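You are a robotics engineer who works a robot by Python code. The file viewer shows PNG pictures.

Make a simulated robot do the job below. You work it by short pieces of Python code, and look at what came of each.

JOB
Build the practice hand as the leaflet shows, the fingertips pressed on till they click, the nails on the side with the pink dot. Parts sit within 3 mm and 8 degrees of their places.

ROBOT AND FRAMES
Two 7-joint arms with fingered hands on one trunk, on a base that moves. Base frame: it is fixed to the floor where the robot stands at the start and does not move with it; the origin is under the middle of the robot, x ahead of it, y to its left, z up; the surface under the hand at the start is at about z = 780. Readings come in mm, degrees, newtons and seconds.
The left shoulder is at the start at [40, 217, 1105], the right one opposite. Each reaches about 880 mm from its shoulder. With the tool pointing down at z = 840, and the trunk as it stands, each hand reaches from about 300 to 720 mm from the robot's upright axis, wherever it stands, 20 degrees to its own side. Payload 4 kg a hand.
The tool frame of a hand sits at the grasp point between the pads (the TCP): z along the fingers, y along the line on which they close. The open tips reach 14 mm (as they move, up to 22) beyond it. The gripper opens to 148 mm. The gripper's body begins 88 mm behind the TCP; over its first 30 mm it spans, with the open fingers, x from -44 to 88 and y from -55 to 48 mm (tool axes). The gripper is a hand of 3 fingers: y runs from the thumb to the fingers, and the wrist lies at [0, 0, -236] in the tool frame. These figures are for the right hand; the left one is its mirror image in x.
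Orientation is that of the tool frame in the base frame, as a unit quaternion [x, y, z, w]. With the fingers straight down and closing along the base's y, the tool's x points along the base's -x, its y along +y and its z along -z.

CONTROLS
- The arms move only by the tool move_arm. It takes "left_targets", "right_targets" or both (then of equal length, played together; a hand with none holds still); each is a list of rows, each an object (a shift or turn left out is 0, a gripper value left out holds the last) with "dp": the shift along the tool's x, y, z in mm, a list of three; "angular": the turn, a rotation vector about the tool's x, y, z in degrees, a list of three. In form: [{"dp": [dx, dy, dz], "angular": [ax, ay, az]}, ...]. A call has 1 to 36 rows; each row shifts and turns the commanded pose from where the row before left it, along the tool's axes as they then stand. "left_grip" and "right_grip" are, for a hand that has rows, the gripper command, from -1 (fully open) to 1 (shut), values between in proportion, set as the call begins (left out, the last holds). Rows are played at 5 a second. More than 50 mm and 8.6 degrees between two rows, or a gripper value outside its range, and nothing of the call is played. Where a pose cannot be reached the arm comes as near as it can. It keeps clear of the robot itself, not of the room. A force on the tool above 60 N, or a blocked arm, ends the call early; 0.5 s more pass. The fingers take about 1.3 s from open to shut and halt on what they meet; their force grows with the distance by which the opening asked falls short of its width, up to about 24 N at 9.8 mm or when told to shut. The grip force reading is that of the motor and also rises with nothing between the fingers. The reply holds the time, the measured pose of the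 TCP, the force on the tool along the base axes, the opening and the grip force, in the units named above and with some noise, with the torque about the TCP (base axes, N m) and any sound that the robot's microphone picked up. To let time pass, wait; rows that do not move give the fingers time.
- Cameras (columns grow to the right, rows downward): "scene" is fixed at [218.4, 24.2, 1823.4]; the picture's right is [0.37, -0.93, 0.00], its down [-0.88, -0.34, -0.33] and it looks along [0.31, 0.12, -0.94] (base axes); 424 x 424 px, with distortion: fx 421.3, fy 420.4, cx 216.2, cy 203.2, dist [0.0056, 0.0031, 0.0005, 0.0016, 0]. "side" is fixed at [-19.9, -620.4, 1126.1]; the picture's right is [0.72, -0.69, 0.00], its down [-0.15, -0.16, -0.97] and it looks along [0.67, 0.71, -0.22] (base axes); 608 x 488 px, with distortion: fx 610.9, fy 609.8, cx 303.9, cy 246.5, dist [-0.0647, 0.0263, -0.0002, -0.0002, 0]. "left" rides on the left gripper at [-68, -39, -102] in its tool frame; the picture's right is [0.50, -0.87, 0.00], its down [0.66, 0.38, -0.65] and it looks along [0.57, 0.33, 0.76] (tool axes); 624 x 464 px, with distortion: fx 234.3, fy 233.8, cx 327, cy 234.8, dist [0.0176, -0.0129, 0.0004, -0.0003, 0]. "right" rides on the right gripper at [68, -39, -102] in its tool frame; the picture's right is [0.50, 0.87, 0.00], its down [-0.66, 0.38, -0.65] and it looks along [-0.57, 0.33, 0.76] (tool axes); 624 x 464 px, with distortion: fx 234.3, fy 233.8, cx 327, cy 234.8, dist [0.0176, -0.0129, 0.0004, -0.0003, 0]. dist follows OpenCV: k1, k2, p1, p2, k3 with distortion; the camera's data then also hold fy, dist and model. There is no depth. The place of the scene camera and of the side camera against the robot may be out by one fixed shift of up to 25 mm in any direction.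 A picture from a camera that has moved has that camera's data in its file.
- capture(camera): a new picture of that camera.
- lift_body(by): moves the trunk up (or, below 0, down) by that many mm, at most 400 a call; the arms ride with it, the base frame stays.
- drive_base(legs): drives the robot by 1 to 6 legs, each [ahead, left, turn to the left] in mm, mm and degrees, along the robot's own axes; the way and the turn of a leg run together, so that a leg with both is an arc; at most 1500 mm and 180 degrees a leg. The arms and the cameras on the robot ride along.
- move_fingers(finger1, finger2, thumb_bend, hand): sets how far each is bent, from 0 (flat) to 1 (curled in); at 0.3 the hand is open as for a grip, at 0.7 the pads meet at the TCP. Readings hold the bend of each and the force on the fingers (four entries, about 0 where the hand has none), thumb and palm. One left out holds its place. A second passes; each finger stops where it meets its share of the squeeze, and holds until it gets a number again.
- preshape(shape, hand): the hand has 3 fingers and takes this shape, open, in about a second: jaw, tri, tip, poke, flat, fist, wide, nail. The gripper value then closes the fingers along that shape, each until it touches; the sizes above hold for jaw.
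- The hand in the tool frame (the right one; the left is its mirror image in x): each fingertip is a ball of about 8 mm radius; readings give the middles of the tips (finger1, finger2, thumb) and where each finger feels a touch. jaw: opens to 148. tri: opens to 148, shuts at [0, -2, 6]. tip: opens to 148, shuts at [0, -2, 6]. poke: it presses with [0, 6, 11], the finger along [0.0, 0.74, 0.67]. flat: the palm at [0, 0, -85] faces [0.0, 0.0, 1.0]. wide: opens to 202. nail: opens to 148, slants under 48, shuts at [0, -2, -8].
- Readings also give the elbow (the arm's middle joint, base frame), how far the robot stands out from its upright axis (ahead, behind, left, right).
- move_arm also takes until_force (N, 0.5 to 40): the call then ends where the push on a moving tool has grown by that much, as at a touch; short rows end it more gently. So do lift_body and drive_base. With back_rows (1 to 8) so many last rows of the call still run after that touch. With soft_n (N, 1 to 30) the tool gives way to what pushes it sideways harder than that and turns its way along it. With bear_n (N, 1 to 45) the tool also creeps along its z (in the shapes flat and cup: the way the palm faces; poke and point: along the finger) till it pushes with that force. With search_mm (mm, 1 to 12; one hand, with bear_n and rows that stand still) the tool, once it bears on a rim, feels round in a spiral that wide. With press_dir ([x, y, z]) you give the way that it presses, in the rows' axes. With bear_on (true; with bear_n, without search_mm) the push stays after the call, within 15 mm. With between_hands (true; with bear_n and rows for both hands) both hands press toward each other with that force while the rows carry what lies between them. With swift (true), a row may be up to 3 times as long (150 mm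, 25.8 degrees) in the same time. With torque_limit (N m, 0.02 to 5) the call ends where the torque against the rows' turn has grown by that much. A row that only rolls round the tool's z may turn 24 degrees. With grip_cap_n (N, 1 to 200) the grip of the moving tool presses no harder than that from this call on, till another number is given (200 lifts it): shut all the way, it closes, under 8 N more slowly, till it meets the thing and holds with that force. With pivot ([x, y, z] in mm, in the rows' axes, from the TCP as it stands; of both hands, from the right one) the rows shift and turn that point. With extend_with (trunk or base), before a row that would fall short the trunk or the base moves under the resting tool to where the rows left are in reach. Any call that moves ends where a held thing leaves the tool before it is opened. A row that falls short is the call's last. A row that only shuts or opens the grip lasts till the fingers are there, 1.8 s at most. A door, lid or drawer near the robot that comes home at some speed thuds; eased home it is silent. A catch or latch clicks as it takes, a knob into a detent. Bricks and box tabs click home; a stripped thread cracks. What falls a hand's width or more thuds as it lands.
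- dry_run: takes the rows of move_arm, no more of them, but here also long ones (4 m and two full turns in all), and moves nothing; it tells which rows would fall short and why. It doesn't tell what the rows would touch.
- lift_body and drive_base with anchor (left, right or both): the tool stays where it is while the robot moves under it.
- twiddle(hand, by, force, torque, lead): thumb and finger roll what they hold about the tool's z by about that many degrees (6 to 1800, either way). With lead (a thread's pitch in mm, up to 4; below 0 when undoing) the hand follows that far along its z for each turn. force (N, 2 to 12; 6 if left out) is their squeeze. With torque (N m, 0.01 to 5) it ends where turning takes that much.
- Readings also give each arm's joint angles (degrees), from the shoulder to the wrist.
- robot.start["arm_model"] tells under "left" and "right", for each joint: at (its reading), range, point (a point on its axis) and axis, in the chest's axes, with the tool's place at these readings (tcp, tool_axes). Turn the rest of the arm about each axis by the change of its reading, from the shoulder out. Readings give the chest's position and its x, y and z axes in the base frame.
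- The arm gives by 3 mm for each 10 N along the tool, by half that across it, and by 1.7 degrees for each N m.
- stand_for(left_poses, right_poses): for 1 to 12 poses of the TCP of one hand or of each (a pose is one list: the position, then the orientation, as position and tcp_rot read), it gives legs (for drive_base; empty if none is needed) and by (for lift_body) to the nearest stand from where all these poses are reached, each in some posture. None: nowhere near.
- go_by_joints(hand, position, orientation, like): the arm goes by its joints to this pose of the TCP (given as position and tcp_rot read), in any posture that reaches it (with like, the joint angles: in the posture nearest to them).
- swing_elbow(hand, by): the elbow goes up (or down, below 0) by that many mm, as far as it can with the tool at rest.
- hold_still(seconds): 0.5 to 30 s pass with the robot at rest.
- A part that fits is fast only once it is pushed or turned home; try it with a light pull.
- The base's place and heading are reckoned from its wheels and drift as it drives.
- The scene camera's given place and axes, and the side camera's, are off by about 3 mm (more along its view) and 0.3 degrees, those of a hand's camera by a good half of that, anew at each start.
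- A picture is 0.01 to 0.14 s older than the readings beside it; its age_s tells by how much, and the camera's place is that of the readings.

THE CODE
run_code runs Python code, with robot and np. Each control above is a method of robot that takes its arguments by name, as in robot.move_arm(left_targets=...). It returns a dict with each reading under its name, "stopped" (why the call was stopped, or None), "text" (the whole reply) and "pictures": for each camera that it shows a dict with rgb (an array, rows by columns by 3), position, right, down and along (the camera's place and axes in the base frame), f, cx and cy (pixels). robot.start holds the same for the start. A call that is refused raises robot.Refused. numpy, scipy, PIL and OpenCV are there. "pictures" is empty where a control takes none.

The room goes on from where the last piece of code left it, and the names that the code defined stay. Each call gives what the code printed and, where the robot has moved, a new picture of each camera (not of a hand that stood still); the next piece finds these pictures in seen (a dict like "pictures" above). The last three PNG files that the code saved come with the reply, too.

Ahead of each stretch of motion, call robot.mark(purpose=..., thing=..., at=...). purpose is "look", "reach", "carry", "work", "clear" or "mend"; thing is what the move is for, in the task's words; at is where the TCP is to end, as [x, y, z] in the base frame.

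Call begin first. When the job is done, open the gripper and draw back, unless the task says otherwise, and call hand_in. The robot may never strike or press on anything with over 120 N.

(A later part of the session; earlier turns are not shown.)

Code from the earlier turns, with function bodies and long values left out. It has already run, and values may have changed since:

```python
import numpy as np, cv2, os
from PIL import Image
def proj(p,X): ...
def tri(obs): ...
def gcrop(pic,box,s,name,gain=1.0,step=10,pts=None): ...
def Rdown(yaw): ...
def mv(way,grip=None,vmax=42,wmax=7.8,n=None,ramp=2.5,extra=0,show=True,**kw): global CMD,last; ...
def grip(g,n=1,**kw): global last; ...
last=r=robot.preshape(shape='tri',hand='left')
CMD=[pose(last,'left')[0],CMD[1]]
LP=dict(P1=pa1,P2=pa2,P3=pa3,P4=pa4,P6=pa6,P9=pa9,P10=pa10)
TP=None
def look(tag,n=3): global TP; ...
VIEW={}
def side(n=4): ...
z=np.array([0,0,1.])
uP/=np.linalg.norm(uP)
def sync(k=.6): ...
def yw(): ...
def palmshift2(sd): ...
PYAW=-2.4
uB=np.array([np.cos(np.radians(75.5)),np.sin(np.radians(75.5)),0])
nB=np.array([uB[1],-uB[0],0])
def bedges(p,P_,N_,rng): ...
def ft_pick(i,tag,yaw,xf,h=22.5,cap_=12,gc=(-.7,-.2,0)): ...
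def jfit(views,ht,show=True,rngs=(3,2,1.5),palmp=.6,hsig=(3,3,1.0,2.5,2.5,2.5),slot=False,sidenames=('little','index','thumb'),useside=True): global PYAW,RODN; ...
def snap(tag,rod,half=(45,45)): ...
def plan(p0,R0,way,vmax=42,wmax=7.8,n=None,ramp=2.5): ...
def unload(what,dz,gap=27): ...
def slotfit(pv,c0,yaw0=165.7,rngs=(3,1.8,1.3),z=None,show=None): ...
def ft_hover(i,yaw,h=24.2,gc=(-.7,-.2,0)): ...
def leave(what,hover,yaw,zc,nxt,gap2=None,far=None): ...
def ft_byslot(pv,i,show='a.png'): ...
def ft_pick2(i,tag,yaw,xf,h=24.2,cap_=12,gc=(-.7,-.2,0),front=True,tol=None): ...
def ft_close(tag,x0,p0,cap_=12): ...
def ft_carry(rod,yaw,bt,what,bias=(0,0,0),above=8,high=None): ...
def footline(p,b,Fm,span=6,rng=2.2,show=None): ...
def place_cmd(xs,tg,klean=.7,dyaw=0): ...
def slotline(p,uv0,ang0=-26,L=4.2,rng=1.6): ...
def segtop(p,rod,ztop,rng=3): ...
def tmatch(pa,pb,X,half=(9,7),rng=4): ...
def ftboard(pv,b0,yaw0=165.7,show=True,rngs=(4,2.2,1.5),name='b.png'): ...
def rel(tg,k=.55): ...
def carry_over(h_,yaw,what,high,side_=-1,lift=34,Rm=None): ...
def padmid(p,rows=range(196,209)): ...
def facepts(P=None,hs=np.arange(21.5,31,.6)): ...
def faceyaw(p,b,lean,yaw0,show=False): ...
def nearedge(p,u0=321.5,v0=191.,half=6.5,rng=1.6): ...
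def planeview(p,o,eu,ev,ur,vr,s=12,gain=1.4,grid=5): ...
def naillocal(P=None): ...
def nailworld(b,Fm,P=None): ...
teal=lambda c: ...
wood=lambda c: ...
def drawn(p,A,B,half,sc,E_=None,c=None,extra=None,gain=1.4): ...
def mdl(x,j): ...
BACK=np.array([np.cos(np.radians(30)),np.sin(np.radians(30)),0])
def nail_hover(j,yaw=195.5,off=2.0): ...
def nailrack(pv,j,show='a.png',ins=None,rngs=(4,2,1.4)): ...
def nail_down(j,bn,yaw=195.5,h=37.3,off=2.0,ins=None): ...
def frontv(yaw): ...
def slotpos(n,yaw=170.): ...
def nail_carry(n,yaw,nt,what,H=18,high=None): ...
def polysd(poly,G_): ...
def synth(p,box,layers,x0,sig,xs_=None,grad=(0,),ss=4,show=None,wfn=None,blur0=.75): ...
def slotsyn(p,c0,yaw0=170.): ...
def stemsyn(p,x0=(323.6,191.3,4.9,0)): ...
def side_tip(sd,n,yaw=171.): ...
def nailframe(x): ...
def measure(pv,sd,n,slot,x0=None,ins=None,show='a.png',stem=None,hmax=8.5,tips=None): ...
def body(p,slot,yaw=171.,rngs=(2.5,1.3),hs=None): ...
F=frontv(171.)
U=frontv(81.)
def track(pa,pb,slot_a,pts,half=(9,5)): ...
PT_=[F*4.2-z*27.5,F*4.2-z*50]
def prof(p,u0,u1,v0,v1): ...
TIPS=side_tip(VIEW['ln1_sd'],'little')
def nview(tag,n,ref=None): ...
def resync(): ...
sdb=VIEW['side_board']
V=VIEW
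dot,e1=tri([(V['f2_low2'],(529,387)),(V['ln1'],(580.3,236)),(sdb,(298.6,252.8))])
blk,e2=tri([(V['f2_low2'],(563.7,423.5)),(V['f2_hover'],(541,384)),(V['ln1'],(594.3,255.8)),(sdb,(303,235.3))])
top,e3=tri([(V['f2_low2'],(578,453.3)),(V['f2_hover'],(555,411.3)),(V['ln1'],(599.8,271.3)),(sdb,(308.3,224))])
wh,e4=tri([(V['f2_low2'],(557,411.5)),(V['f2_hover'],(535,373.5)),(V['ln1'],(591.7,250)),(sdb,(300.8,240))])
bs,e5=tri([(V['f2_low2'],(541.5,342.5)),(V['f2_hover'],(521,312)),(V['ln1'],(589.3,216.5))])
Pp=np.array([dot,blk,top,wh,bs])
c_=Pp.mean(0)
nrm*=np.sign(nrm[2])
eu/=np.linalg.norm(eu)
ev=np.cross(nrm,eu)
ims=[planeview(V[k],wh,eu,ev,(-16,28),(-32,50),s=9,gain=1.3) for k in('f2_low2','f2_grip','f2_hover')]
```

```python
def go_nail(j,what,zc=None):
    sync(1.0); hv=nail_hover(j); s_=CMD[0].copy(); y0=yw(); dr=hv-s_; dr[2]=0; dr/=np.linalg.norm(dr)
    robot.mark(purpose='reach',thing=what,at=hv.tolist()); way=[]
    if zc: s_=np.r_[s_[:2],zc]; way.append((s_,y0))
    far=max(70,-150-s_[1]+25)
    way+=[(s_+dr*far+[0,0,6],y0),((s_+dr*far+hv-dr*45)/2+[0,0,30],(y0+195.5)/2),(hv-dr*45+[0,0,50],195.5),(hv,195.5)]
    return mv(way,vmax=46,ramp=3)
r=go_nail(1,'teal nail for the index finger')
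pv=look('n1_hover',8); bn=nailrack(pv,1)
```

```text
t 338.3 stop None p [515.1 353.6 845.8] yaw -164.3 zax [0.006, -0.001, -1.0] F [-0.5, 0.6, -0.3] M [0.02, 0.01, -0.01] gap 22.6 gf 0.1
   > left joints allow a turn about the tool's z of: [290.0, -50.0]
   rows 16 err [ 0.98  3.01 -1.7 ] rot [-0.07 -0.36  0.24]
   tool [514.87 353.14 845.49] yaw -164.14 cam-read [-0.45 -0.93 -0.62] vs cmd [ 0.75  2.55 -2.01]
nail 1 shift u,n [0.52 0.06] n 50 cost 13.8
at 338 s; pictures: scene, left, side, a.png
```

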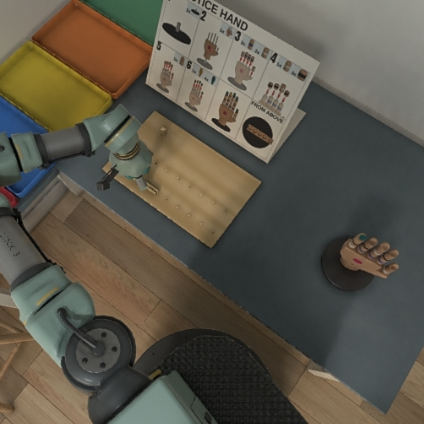

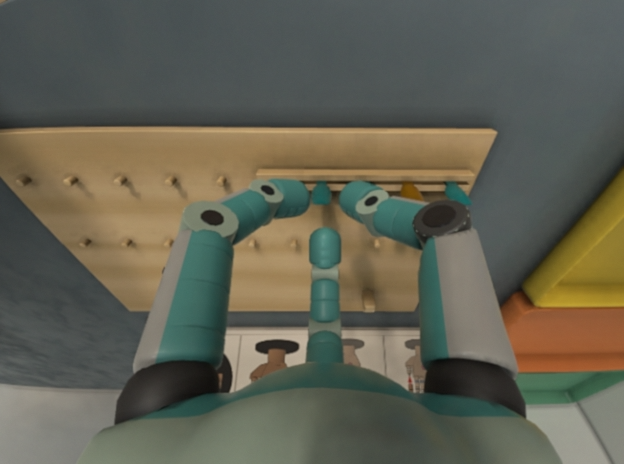

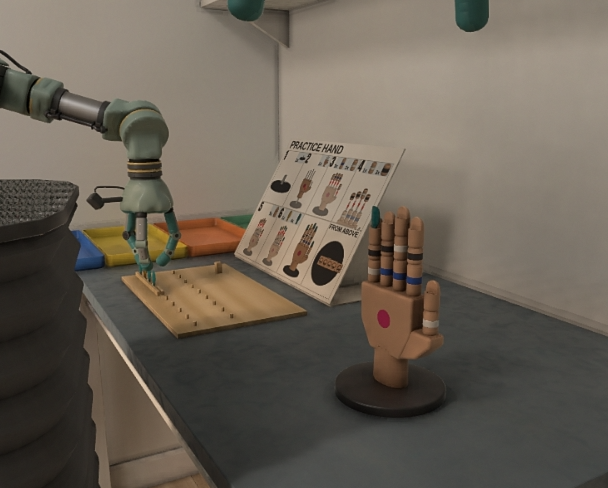

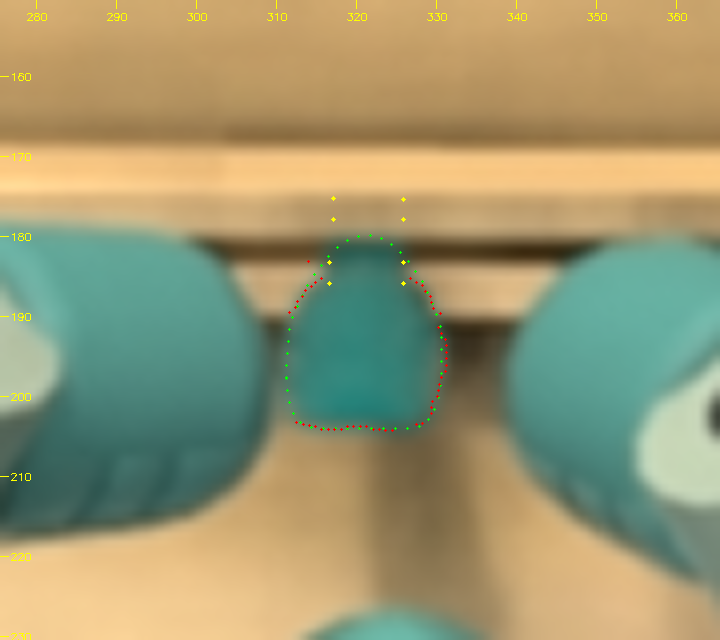

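```python
def nail_down(j,bn,yaw=195.5,h=37.2,off=2.0,ins=None):
    e_=rel(bn-Rdown(yaw)@(BACK*off)+[0,0,h],k=.7)
    r=mv([(e_+[0,0,12],yaw),(e_,yaw)],vmax=4,ramp=2,until_force=3)
    p0=look(f'n{j}_low',6)
    if r['stopped']: gcrop(p0,(260,140,390,280),6,'a.png',1.3); raise RuntimeError('touched on the way down')
    b=nailrack(p0,j,ins=ins); d=b-TP[0]; e=np.array([d@uB-.3,d@nB-2.2,-d[2]-37.3]); print('nail rel. TCP: along row %.2f back %.2f down %.2f'%(d@uB,d@nB,-d[2])); return b,e
def nail_close(j,e=None):
    if e is None: r=grip(1.0,n=2,grip_cap_n=6)
    else:
        r=mv([(CMD[0]+uB*e[0]+nB*e[1]-z*e[2],CMD[1])],vmax=2,ramp=1,grip=1.0,grip_cap_n=6,extra=4); print(r['left_fingertips'],r['left_finger forces'])
    print(r['left_touch']); p1=look(f'n{j}_grip',6)
    Image.fromarray(np.hstack([gcrop(p,(295,175,355,245),9,'tmp.jpg',1.4) for p in(VIEW[f'n{j}_low'],p1)])).save('a.png'); return r
b,e=nail_down(1,bn); print(e)
if abs(e[0])<1.1 and abs(e[1])<1.4 and abs(e[2])<1.4: r=nail_close(1)
```

```text
t 340.4 stop None p [513.9 349.3 825.8] yaw -164.3 zax [0.006, -0.001, -1.0] F [0.0, 0.5, 0.0] M [0.0, 0.03, 0.01] gap 22.6 gf 0.1
   > left joints allow a turn about the tool's z of: [290.0, -50.0]
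   rows 8 err [ 0.12  0.01 -0.01] rot [-0.07 -0.36  0.24]
   tool [513.95 349.45 825.76] yaw -164.19 cam-read [ 0.09  0.3  -0.09] vs cmd [ 0.16  0.16 -0.05]
nail 1 shift u,n [ 0.54 -0.39] n 77 cost 17.9
nail rel. TCP: along row 1.68 back 1.49 down 38.56
[ 1.38 -0.71  1.26]
at 340 s; pictures: scene, left, side, a.png
```

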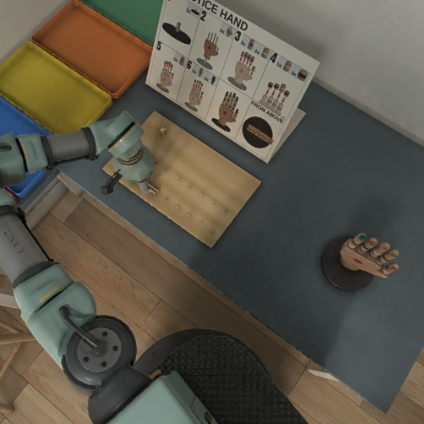

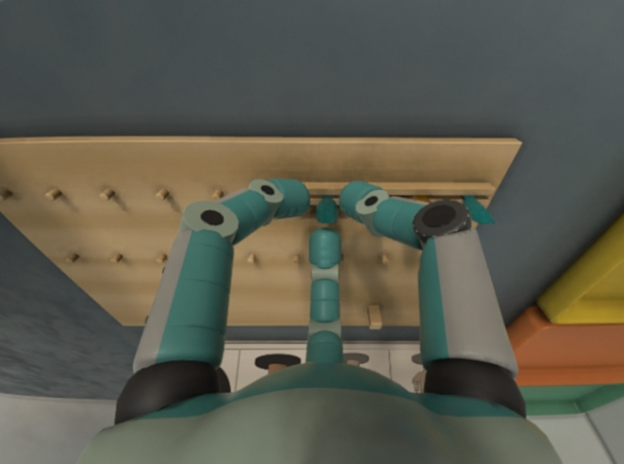

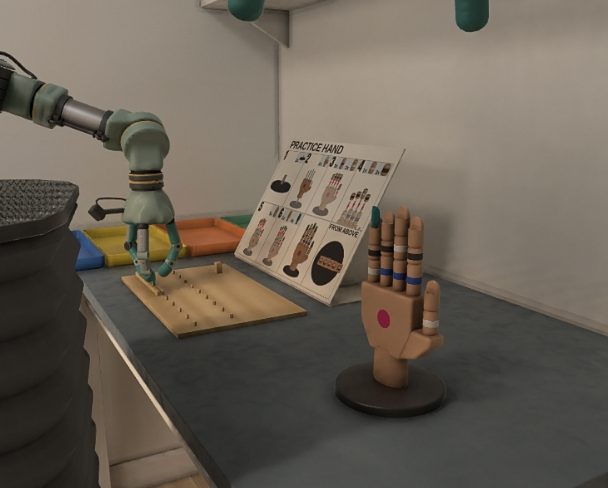

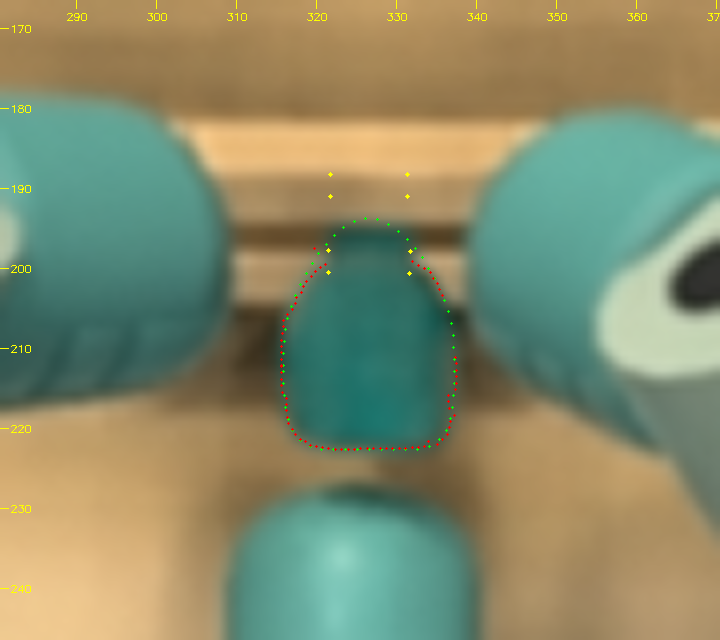

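```python
r=nail_close(1,[1.7,-.5,1.1])
```

```text
t 342.9 stop None p [515.1 350.1 824. ] yaw -164.3 zax [0.006, -0.001, -1.0] F [0.7, 0.2, -0.7] M [0.0, 0.01, 0.01] gap 1.9 gf 6.1
   > left joints allow a turn about the tool's z of: [290.0, -50.0]
   rows 7 err [ 1.38 -0.96 -0.71] rot [-0.07 -0.36  0.24]
[[-6.5, 4.2, 6.4], [8.2, 5.1, 4.6], [0.2, -6.9, 4.7]] [5.3, 5.8, 0.0, 0.0, 5.2, 0.0]
[[-1.4, 0.9, 6.4], [2.6, 1.7, 5.9], [1.0, -1.5, 6.4]]
   tool [515.11 350.21 824.55] yaw -164.19 cam-read [0.02 0.21 1.09] vs cmd [ 1.39 -0.86 -0.16]
at 343 s; pictures: scene, left, side, a.png
```

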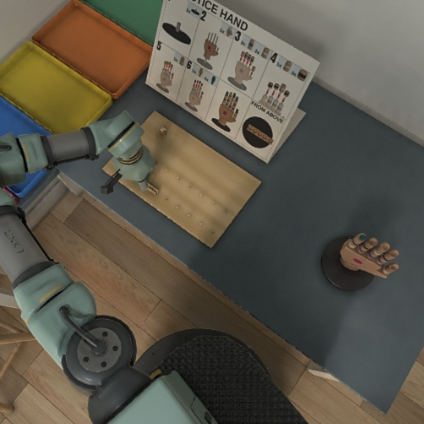

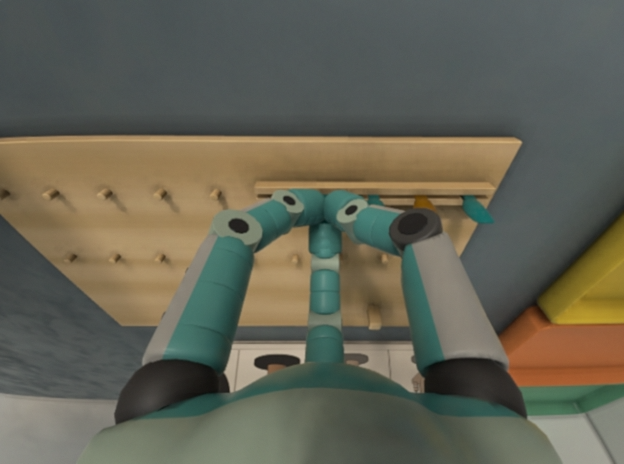

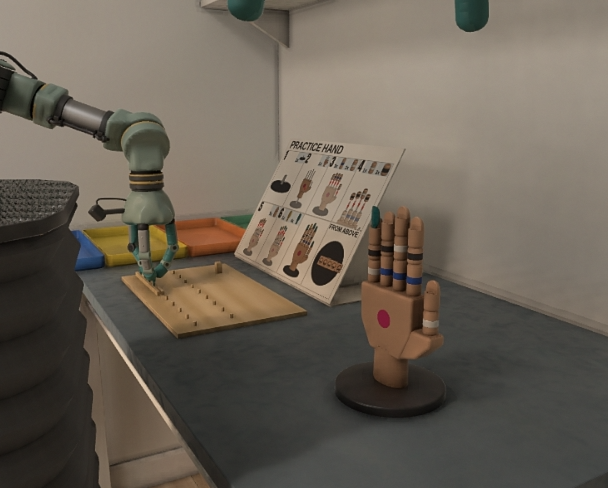

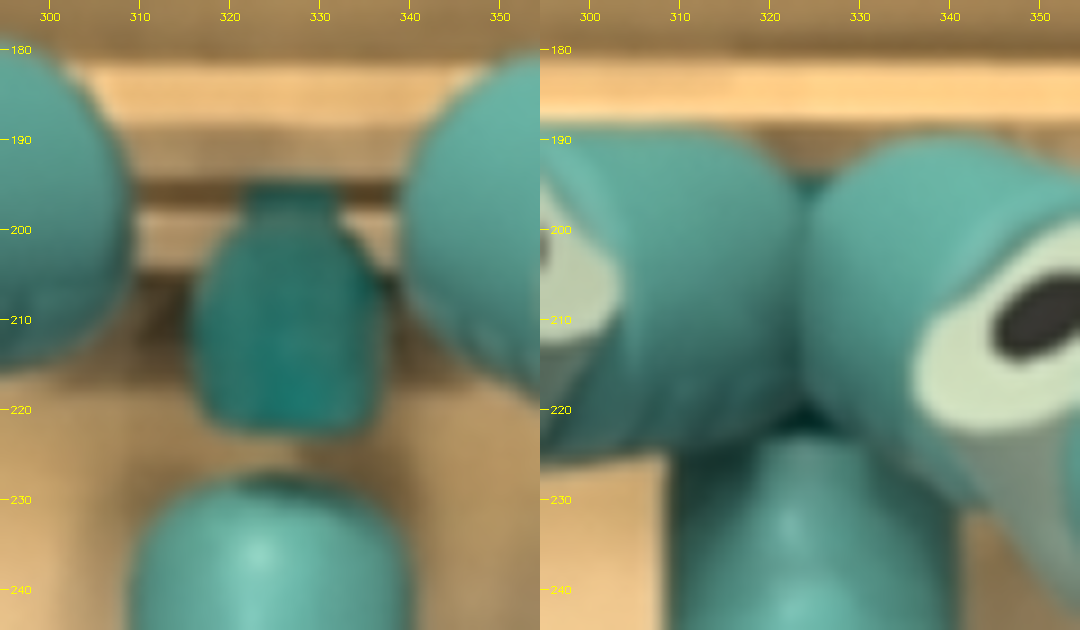

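```python
def nail_carry(n,yaw,what,nt=BACK*1.8+[0,0,36.3],H=18,hi=None,fb=(12,7),sideb=0):
    sync(1.0); Rm=Rdown(yaw); F_=frontv(170.5); h_=slotpos(n)+[0,0,H]-Rm@np.array(nt)+F_*.5+uP*sideb
    robot.mark(purpose='carry',thing=what,at=h_.tolist())
    s_=CMD[0].copy(); y0=yw(); dr=h_-s_; dr[2]=0; dr/=np.linalg.norm(dr); hi=hi or h_[2]+22
    way=[(s_+[0,0,14],y0),(s_+[0,0,48]+dr*4,y0),(s_+dr*60+[0,0,125],y0),(np.r_[(h_-dr*130+F_*fb[0])[:2],hi+4],yaw),(np.r_[(h_-dr*14+F_*fb[1])[:2],hi-8],yaw),(h_,yaw)]
    return mv(way,vmax=46,ramp=5)
def hovermeasure(tag,n,ins=None):
    global SL0,TIPS,STEM,HV
    pv=look(tag,12); sd=side(12); VIEW[tag+'_sd']=sd; HV=tag
    global PYAW
    PYAW=palmshift2(sd)[1][1]
    x_,rms,im=slotsyn(pv,slotpos(n)); SL0=np.r_[x_[:2],slotpos(n)[2]]; d=SL0-slotpos(n)
    print('slot d front %.2f row %.2f'%(d@F,d@U),'yaw,w,t,blur',x_[2:],'rms %.1f'%rms,'body',np.round(body(pv,SL0),2))
    STEM,rms,im2=stemsyn(pv); print('stem',STEM[:4],rms); TIPS=side_tip(sd,n)
    Image.fromarray(np.vstack([cv2.resize(i_,(600,150),interpolation=cv2.INTER_NEAREST) for i_ in(im,im2)])).save('b.png')
    return pv,sd,measure(pv,sd,n,SL0,stem=STEM,tips=TIPS,ins=ins)
r=nail_carry('index',200.8,'teal nail on the index finger',hi=1062)
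pv,sd,xn=hovermeasure('in1','index')
```

```text
t 348.4 stop None p [ 501.2 -233.4 1038.6] yaw -159.0 zax [0.004, -0.001, -1.0] F [0.4, 0.4, 0.1] M [0.01, 0.01, 0.02] gap 1.5 gf 5.7
   > left joints allow a turn about the tool's z of: [330.0, -30.0]
   rows 21 err [-0.07 -0.65  0.1 ] rot [-0.07 -0.25  0.18]
   tool [ 500.97 -233.37 1038.49] yaw -158.96 cam-read [-0.45  0.06 -0.23] vs cmd [-0.3  -0.62 -0.01]
slot d front -1.36 row -0.88 yaw,w,t,blur [169.53   7.49   2.72   0.79] rms 2.1 body [-0.08  0.23 26.   57.  ]
stem [323.28 190.3    5.05   0.01] 2.034558997329162
tip from slot: front 2.07 row -0.44 up 17.52 | lean front -1.8 row 0.1 yaw 170.2 grow -0.01| side tip offs [0.51 0.3 ] 60 n 52 cost 14.1 stem px [323.28 190.3    5.05   0.01] tip in tool [ 1.18  1.43 36.77]
at 348 s; pictures: scene, left, side, b.png, a.png
```

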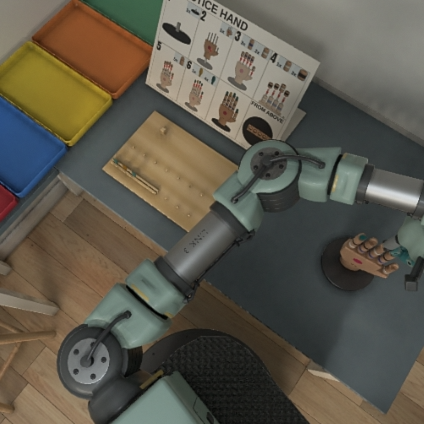

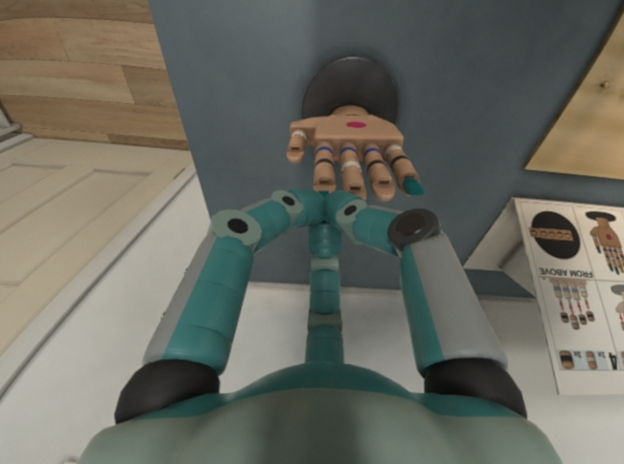

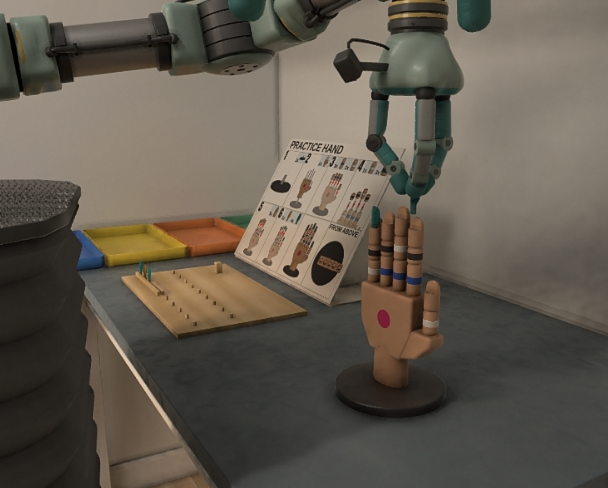

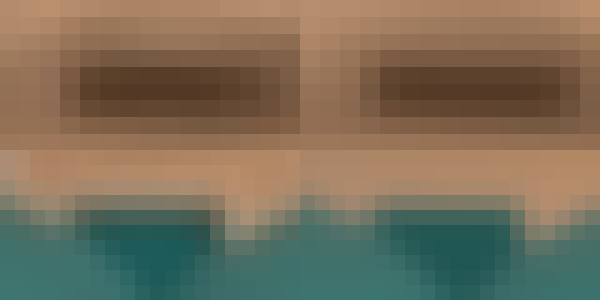

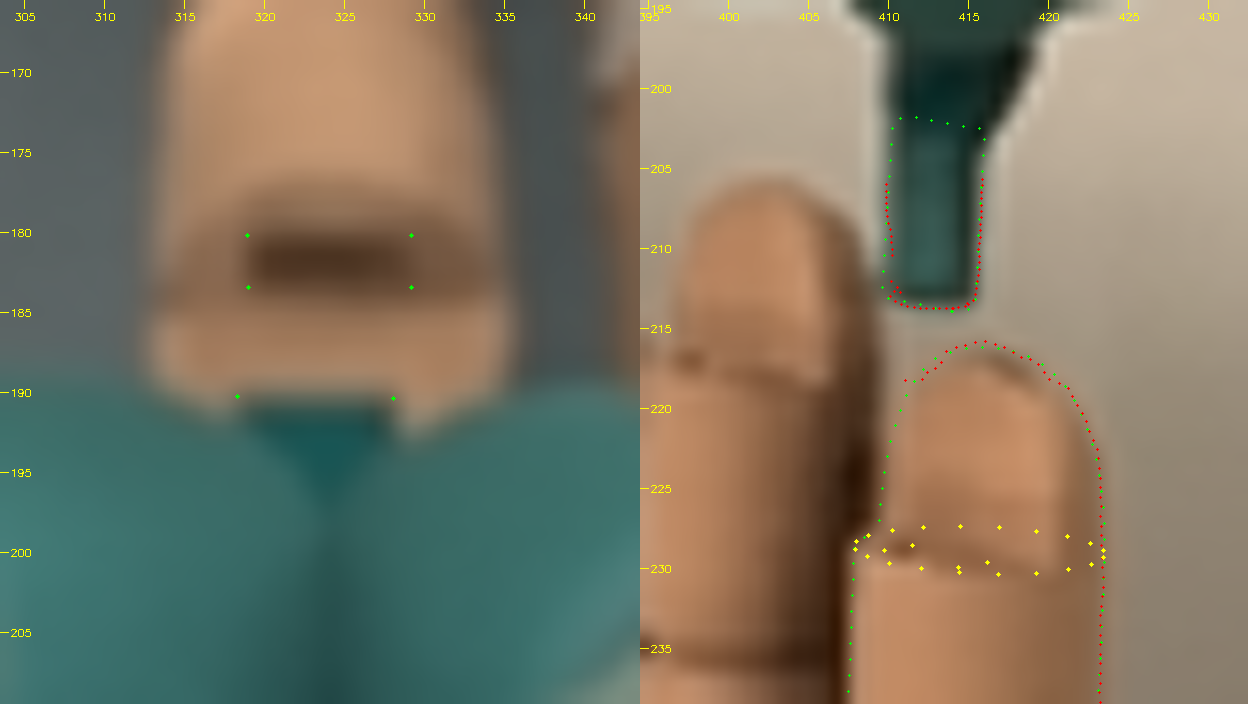

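```python
print(CMD, SL0, STEM, TIPS, HV, xn)
pv,sd=nview('in1b','index')
```

```text
[array([ 501.27, -232.75, 1038.5 ]), array([[ 0.93,  0.36,  0.  ],
       [ 0.36, -0.93,  0.  ],
       [ 0.  ,  0.  , -1.  ]])] [ 504.83 -234.22  984.2 ] [323.28 190.3    5.05   0.01 309.55 206.2   16.85 339.2  207.03  17.56   0.86] (array([0.51, 0.3 ]), array([[423.39, 229.4 ],
       [423.4 , 229.99],
       [423.46, 230.59],
       [423.46, 231.2 ],
       [423.39, 231.79],
       [423.34, 232.39],
       [423.29, 232.99],
       [423.31, 233.59],
       [423.29, 234.19],
       [423.28, 234.79],
       [423.26, 235.39],
       [423.26, 235.99],
       [423.26, 236.59],
       [423.25, 237.19],
       [423.25, 237.79],
       [423.28, 238.39],
       [423.27, 238.99],
       [423.22, 239.59],
       [423.17, 240.19],
       [423.12, 240.79],
       [423.11, 241.39],
       [423.08, 241.99],
       [423.09, 242.59],
       [411.12, 218.26],
       [412.13, 218.2 ],
       [412.47, 217.76],
       [412.98, 217.53],
       [413.36, 217.16],
       [413.68, 216.47],
       [414.25, 216.25],
       [414.85, 216.08],
       [415.45, 215.93],
       [416.08, 215.83],
       [416.69, 216.  ],
       [417.28, 216.25],
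       [417.82, 216.54],
       [418.32, 216.87],
       [418.9 , 216.98],
       [419.4 , 217.29],
       [419.76, 217.77],
       [420.09, 218.24],
       [420.69, 218.45],
       [421.26, 218.76],
       [421.53, 219.31],
       [421.83, 219.83],
       [422.15, 220.34],
       [422.43, 220.87],
       [422.62, 221.45],
       [422.87, 222.  ],
       [423.1 , 222.57],
       [423.14, 223.18],
       [423.25, 223.78],
       [423.3 , 224.38],
       [423.28, 224.99],
       [423.28, 225.59],
       [423.33, 226.18],
       [423.3 , 226.78],
       [423.32, 227.38],
       [423.35, 227.98],
       [423.36, 228.57]]), [array([[ 499.77, -232.89,  967.8 ],
       [ 499.68, -233.76,  967.8 ],
       [ 499.68, -234.63,  967.8 ],
       ...,
       [ 500.57, -230.4 ,  984.5 ],
       [ 500.22, -231.2 ,  984.5 ],
       [ 499.95, -232.03,  984.5 ]], shape=(360, 3)), array([[ 506.63, -233.97,  968.8 ],
       [ 505.34, -242.1 ,  968.8 ],
       [ 505.34, -242.1 ,  968.8 ],
       ...,
       [ 508.01, -234.19,  998.2 ],
       [ 508.01, -234.19,  998.2 ],
       [ 508.01, -234.19,  998.2 ]], shape=(1020, 3)), array([[ 502.1 , -236.85,  984.5 ],
       [ 503.21, -229.84,  984.5 ],
       [ 505.87, -230.26,  984.5 ],
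       [ 504.76, -237.27,  984.5 ]])], array([ 0.72, -0.69,  0.  ])) in1 [ -2.11  -0.11  17.52   1.8   -0.2  170.17  -0.01]
   tool [ 500.97 -233.37 1038.49] yaw -158.96 cam-read [-0.45  0.06 -0.23] vs cmd [-0.3  -0.62 -0.01]
palm [ 0.28 -1.3   0.25  2.34]
at 348 s; pictures: a.png
```

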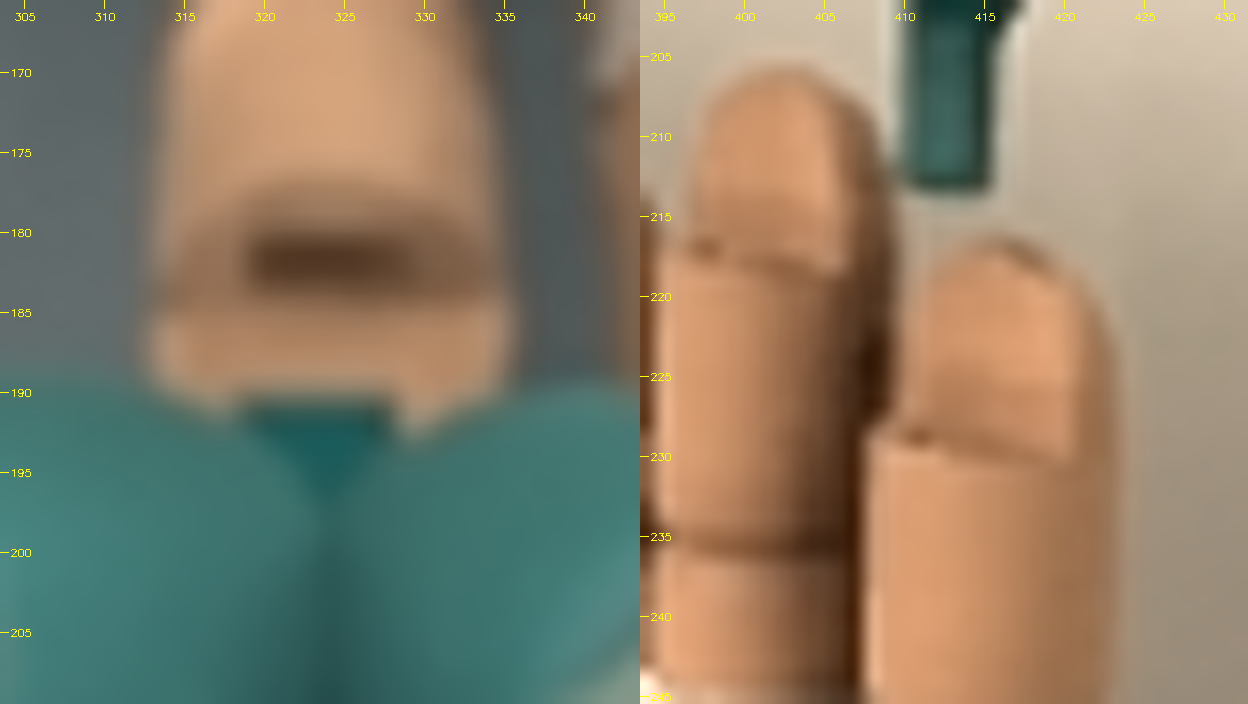

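```python
F=frontv(171.); U=frontv(81.)
p0=TP[0].copy()
tg=rel(p0-F*2.3+U*0.44-z*14.3,k=.6)
robot.mark(purpose='carry',thing='teal nail for the index finger',at=(tg-z*10).tolist())
r=mv([(rel(p0-F*.7+U*.3-z*7.5,k=.6),CMD[1]),(tg,CMD[1])],vmax=4,ramp=1.5,until_force=2)
pv,sd=nview('in2','index')
sl=track(VIEW[HV],pv,SL0,PT_[:1]); xn=measure(pv,sd,'index',sl,stem=STEM,tips=TIPS,show='b.png',hmax=8.5)
```

```text
t 349.9 stop None p [ 504.4 -231.6 1023.4] yaw -159.0 zax [0.004, -0.001, -1.0] F [0.7, 0.1, -0.8] M [-0.04, -0.03, -0.01] gap 1.5 gf 6.1
   > left joints allow a turn about the tool's z of: [330.0, -30.0]
   rows 5 err [ 0.91  1.32 -0.79] rot [-0.07 -0.25  0.18]
   tool [ 504.14 -231.89 1023.71] yaw -158.97 cam-read [-0.52 -0.58  0.62] vs cmd [ 0.65  1.03 -0.48]
palm [ 0.33 -1.31  0.22  3.06]
track [(0.4, 1.0, 0.989)]
tip from slot: front -0.04 row 0.60 up 4.67 | lean front -1.9 row 2.3 yaw 170.9 grow 0.90| side tip offs [0.51 0.3 ] 60 n 45 cost 32.9 stem px [323.28 190.3    5.05   0.01] tip in tool [ 0.21  0.77 34.84]
at 350 s; pictures: scene, left, side, a.png, b.png
```

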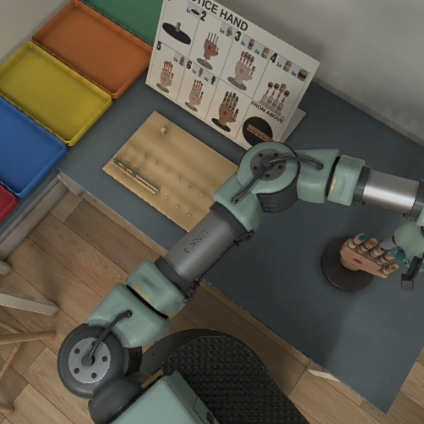

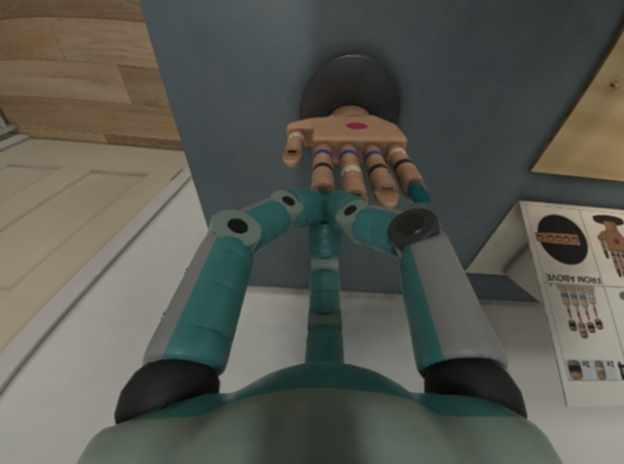

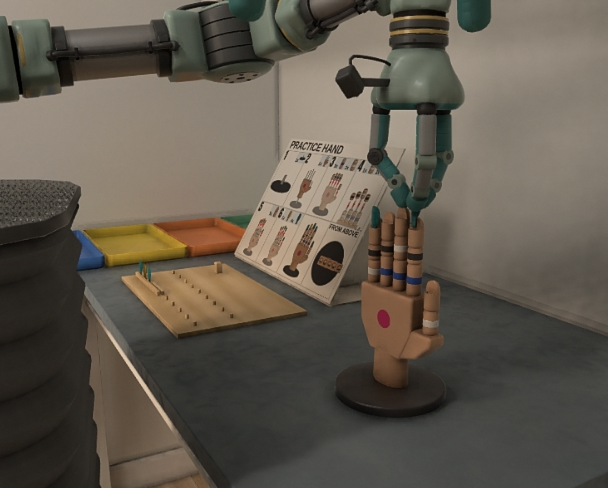

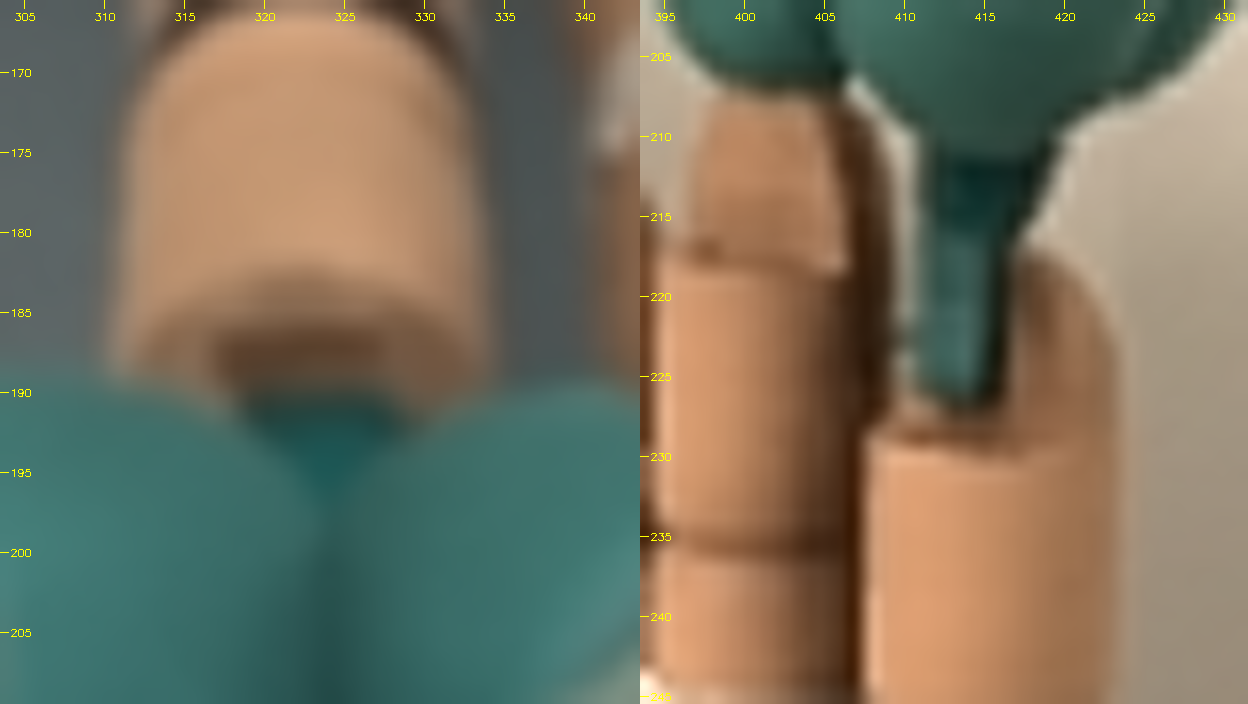

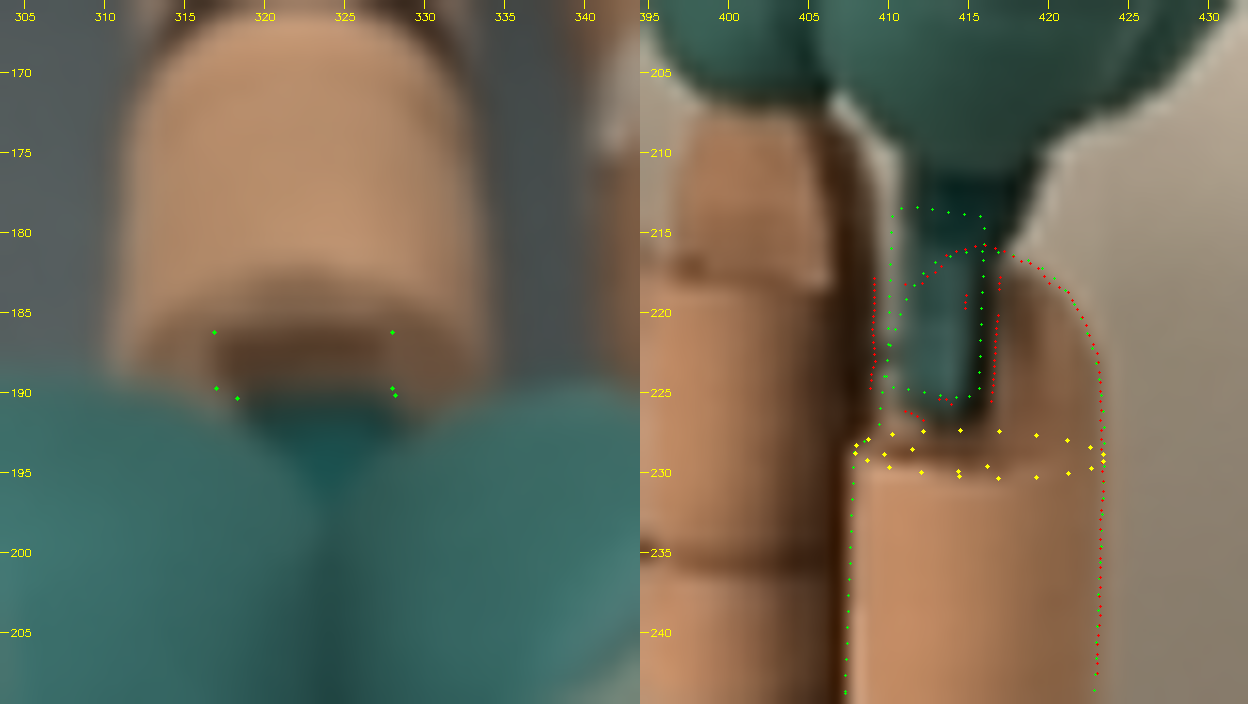

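```python
p0=TP[0].copy(); H0=2.7; Z0=p0[2]-H0
a=rel(p0+F*1.2-U*0.7-z*1.0,k=.7)
robot.mark(purpose='work',thing='teal nail into the index fingertip',at=(a-z*9).tolist())
r=mv([(a,CMD[1]),(a-z*5,CMD[1])],vmax=1.0,ramp=1,until_force=1.8)
pv,sd=nview('in3','index'); print('H',TP[0][2]-Z0,'moved front %.2f row %.2f'%((TP[0]-p0)@F,(TP[0]-p0)@U))
sl=track(VIEW[HV],pv,SL0,PT_[:1]); print(proj(pv,sl+F*1.4))
```

```text
t 351.8 stop stopped in row 7 (left hand): the force on the tool changed by as much as was asked; the commanded pose now lies on the row's line, as far along as the tool got p [ 503.8 -233.3 1019.9] yaw -159.0 zax [0.004, -0.001, -1.0] F [0.3, -0.6, 2.1] M [-0.01, 0.0, 0.03] gap 2.0 gf 5.8
   > left joints allow a turn about the tool's z of: [330.0, -30.0]
   > stopped in row 7 (left hand): the force on the tool changed by as much as was asked; the commanded pose now lies on the row's line, as far along as the tool got
   rows 8 err [ 1.41 -0.19  1.85] rot [-0.07 -0.25  0.18]
   tool [ 503.54 -232.8  1020.48] yaw -158.98 cam-read [-0.51  1.01  1.16] vs cmd [-0.26  0.5   0.58]
palm [ 0.35 -1.3   0.22  2.79]
H -0.5330164802968511 moved front 0.45 row -0.99
track [(0.64, 0.16, 0.983)]
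[322.64 188.95]
at 352 s; pictures: scene, side, a.png
```

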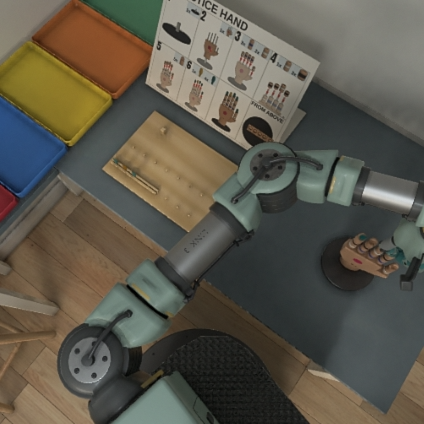

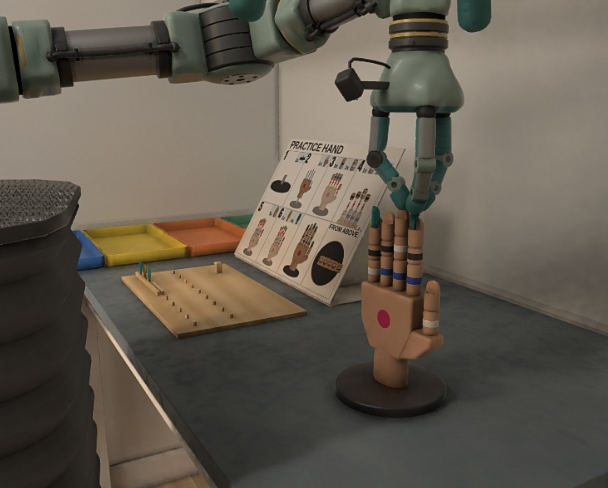

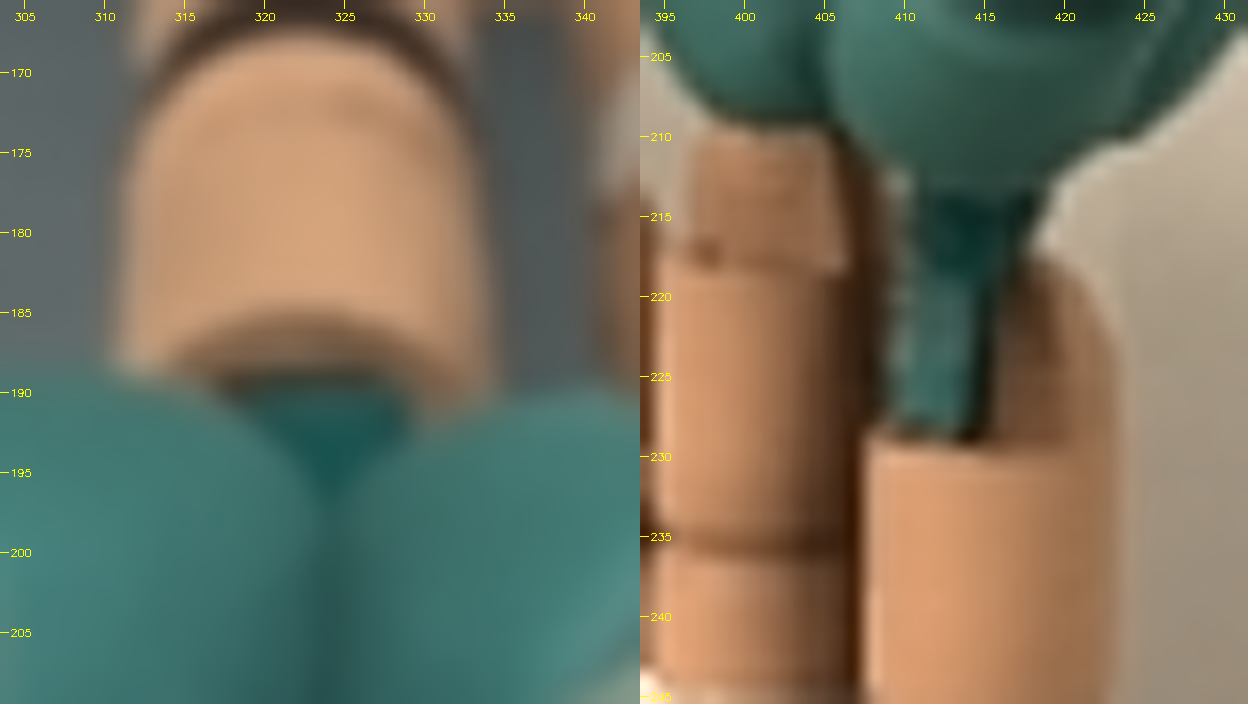

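```python
ims=[]
for t in('in1b','in2','in3'):
    im=gcrop(VIEW[t],(310,178,336,200),16,'tmp.jpg',1.8,step=2); ims.append(im)
Image.fromarray(np.hstack(ims)).save('a.png')
np.set_printoptions(linewidth=220)
a_=VIEW['in3']['rgb'].astype(float)
print('R'); print(np.round(a_[185:195,314:333,0]).astype(int))
print('G'); print(np.round(a_[185:195,314:333,1]).astype(int))
print(stemsyn(VIEW['in3'])[0][:4])
print(last['left_fingertips'],last['left_finger forces'])
```

```text
R
[[131 133 132 130 126 120 115 112 110 111 112 115 124 128 130 131 126 118 110]
 [129 128 122 112 104  98  94  92  89  88  87  90  97 101 110 120 120 116 109]
 [121 111 101  94  89  86  84  85  84  81  78  77  79  81  88  98 106 110 106]
 [105  92  85  82  79  77  75  73  73  70  68  66  66  69  75  82  90  97 100]
 [ 85  80  75  66  56  52  49  46  44  45  44  44  44  51  62  72  80  86  90]
 [ 65  67  67  57  45  39  37  34  34  35  36  35  36  39  46  58  73  79  81]
 [ 52  55  56  55  47  38  32  29  29  30  29  29  28  29  33  48  66  73  73]
 [ 46  47  49  50  48  41  32  25  24  23  23  22  22  22  26  41  58  63  60]
 [ 45  44  45  46  46  44  37  29  22  19  18  18  19  22  27  39  50  52  50]
 [ 44  44  44  44  44  44  42  36  27  20  17  18  21  28  34  41  45  46  45]]
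G
[[102 104 103 102  99  94  89  87  85  86  86  89  97 100 102 102  98  92  86]
 [102 100  95  87  81  75  72  70  69  68  66  68  74  78  85  94  94  90  85]
 [ 97  87  78  73  69  66  66  67  67  64  61  60  61  62  68  75  82  85  83]
 [ 88  74  67  65  63  62  62  62  62  60  58  55  55  57  61  64  69  75  78]
 [ 80  73  67  57  47  46  46  45  45  46  45  44  45  49  57  61  64  67  71]
 [ 78  76  72  59  46  44  47  48  49  51  52  51  51  52  54  58  64  66  69]
 [ 77  78  76  71  62  55  53  54  56  57  57  57  56  54  52  57  66  69  72]
 [ 79  78  78  77  73  67  60  56  56  57  57  57  56  54  53  59  69  72  73]
 [ 79  78  79  79  78  75  68  61  56  55  56  56  56  56  58  64  72  74  75]
 [ 79  79  79  79  78  77  74  69  61  56  56  56  58  61  66  70  74  75  76]]
[322.84 187.59   6.64  -0.01]
[[-7.5, 3.8, 6.8], [8.2, 5.1, 4.6], [0.2, -6.9, 4.7]] [4.9, 6.0, 0.0, 0.1, 5.5, 0.0]
at 352 s; pictures: a.png
```

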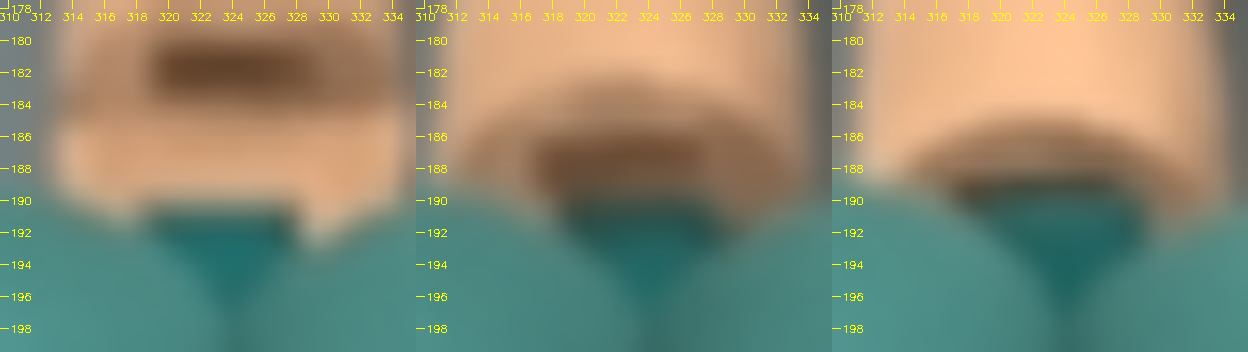

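```python
p0=TP[0].copy()
robot.mark(purpose='work',thing='teal nail into the index fingertip',at=(p0-U*1-z*7).tolist())
r=mv([(CMD[0]-U*1.7+F*.4,CMD[1])],vmax=.5,ramp=1,bear_n=1.0)
pv,sd=nview('in4','index'); print('H',TP[0][2]-Z0,'moved front %.2f row %.2f'%((TP[0]-p0)@F,(TP[0]-p0)@U))
sl=track(VIEW[HV],pv,SL0,PT_[:1]); print(proj(pv,sl+F*1.4))
```

```text
t 352.9 stop None p [ 502.7 -233.1 1020. ] yaw -159.0 zax [0.004, -0.001, -1.0] F [0.6, 0.6, -0.2] M [-0.02, 0.02, -0.01] gap 2.0 gf 6.1
   > left joints allow a turn about the tool's z of: [330.0, -30.0]
   rows 5 err [-0.44  1.82  0.1 ] rot [-0.07 -0.25  0.18]
   tool [ 502.57 -233.66 1020.62] yaw -158.97 cam-read [-0.26 -1.11  1.24] vs cmd [-0.57  1.26  0.72]
palm [ 0.3  -1.35  0.26  3.29]
H -0.3929168617673895 moved front 0.83 row -1.00
track [(0.81, -0.07, 0.985)]
[323.77 189.65]
at 353 s; pictures: scene, side, a.png
```

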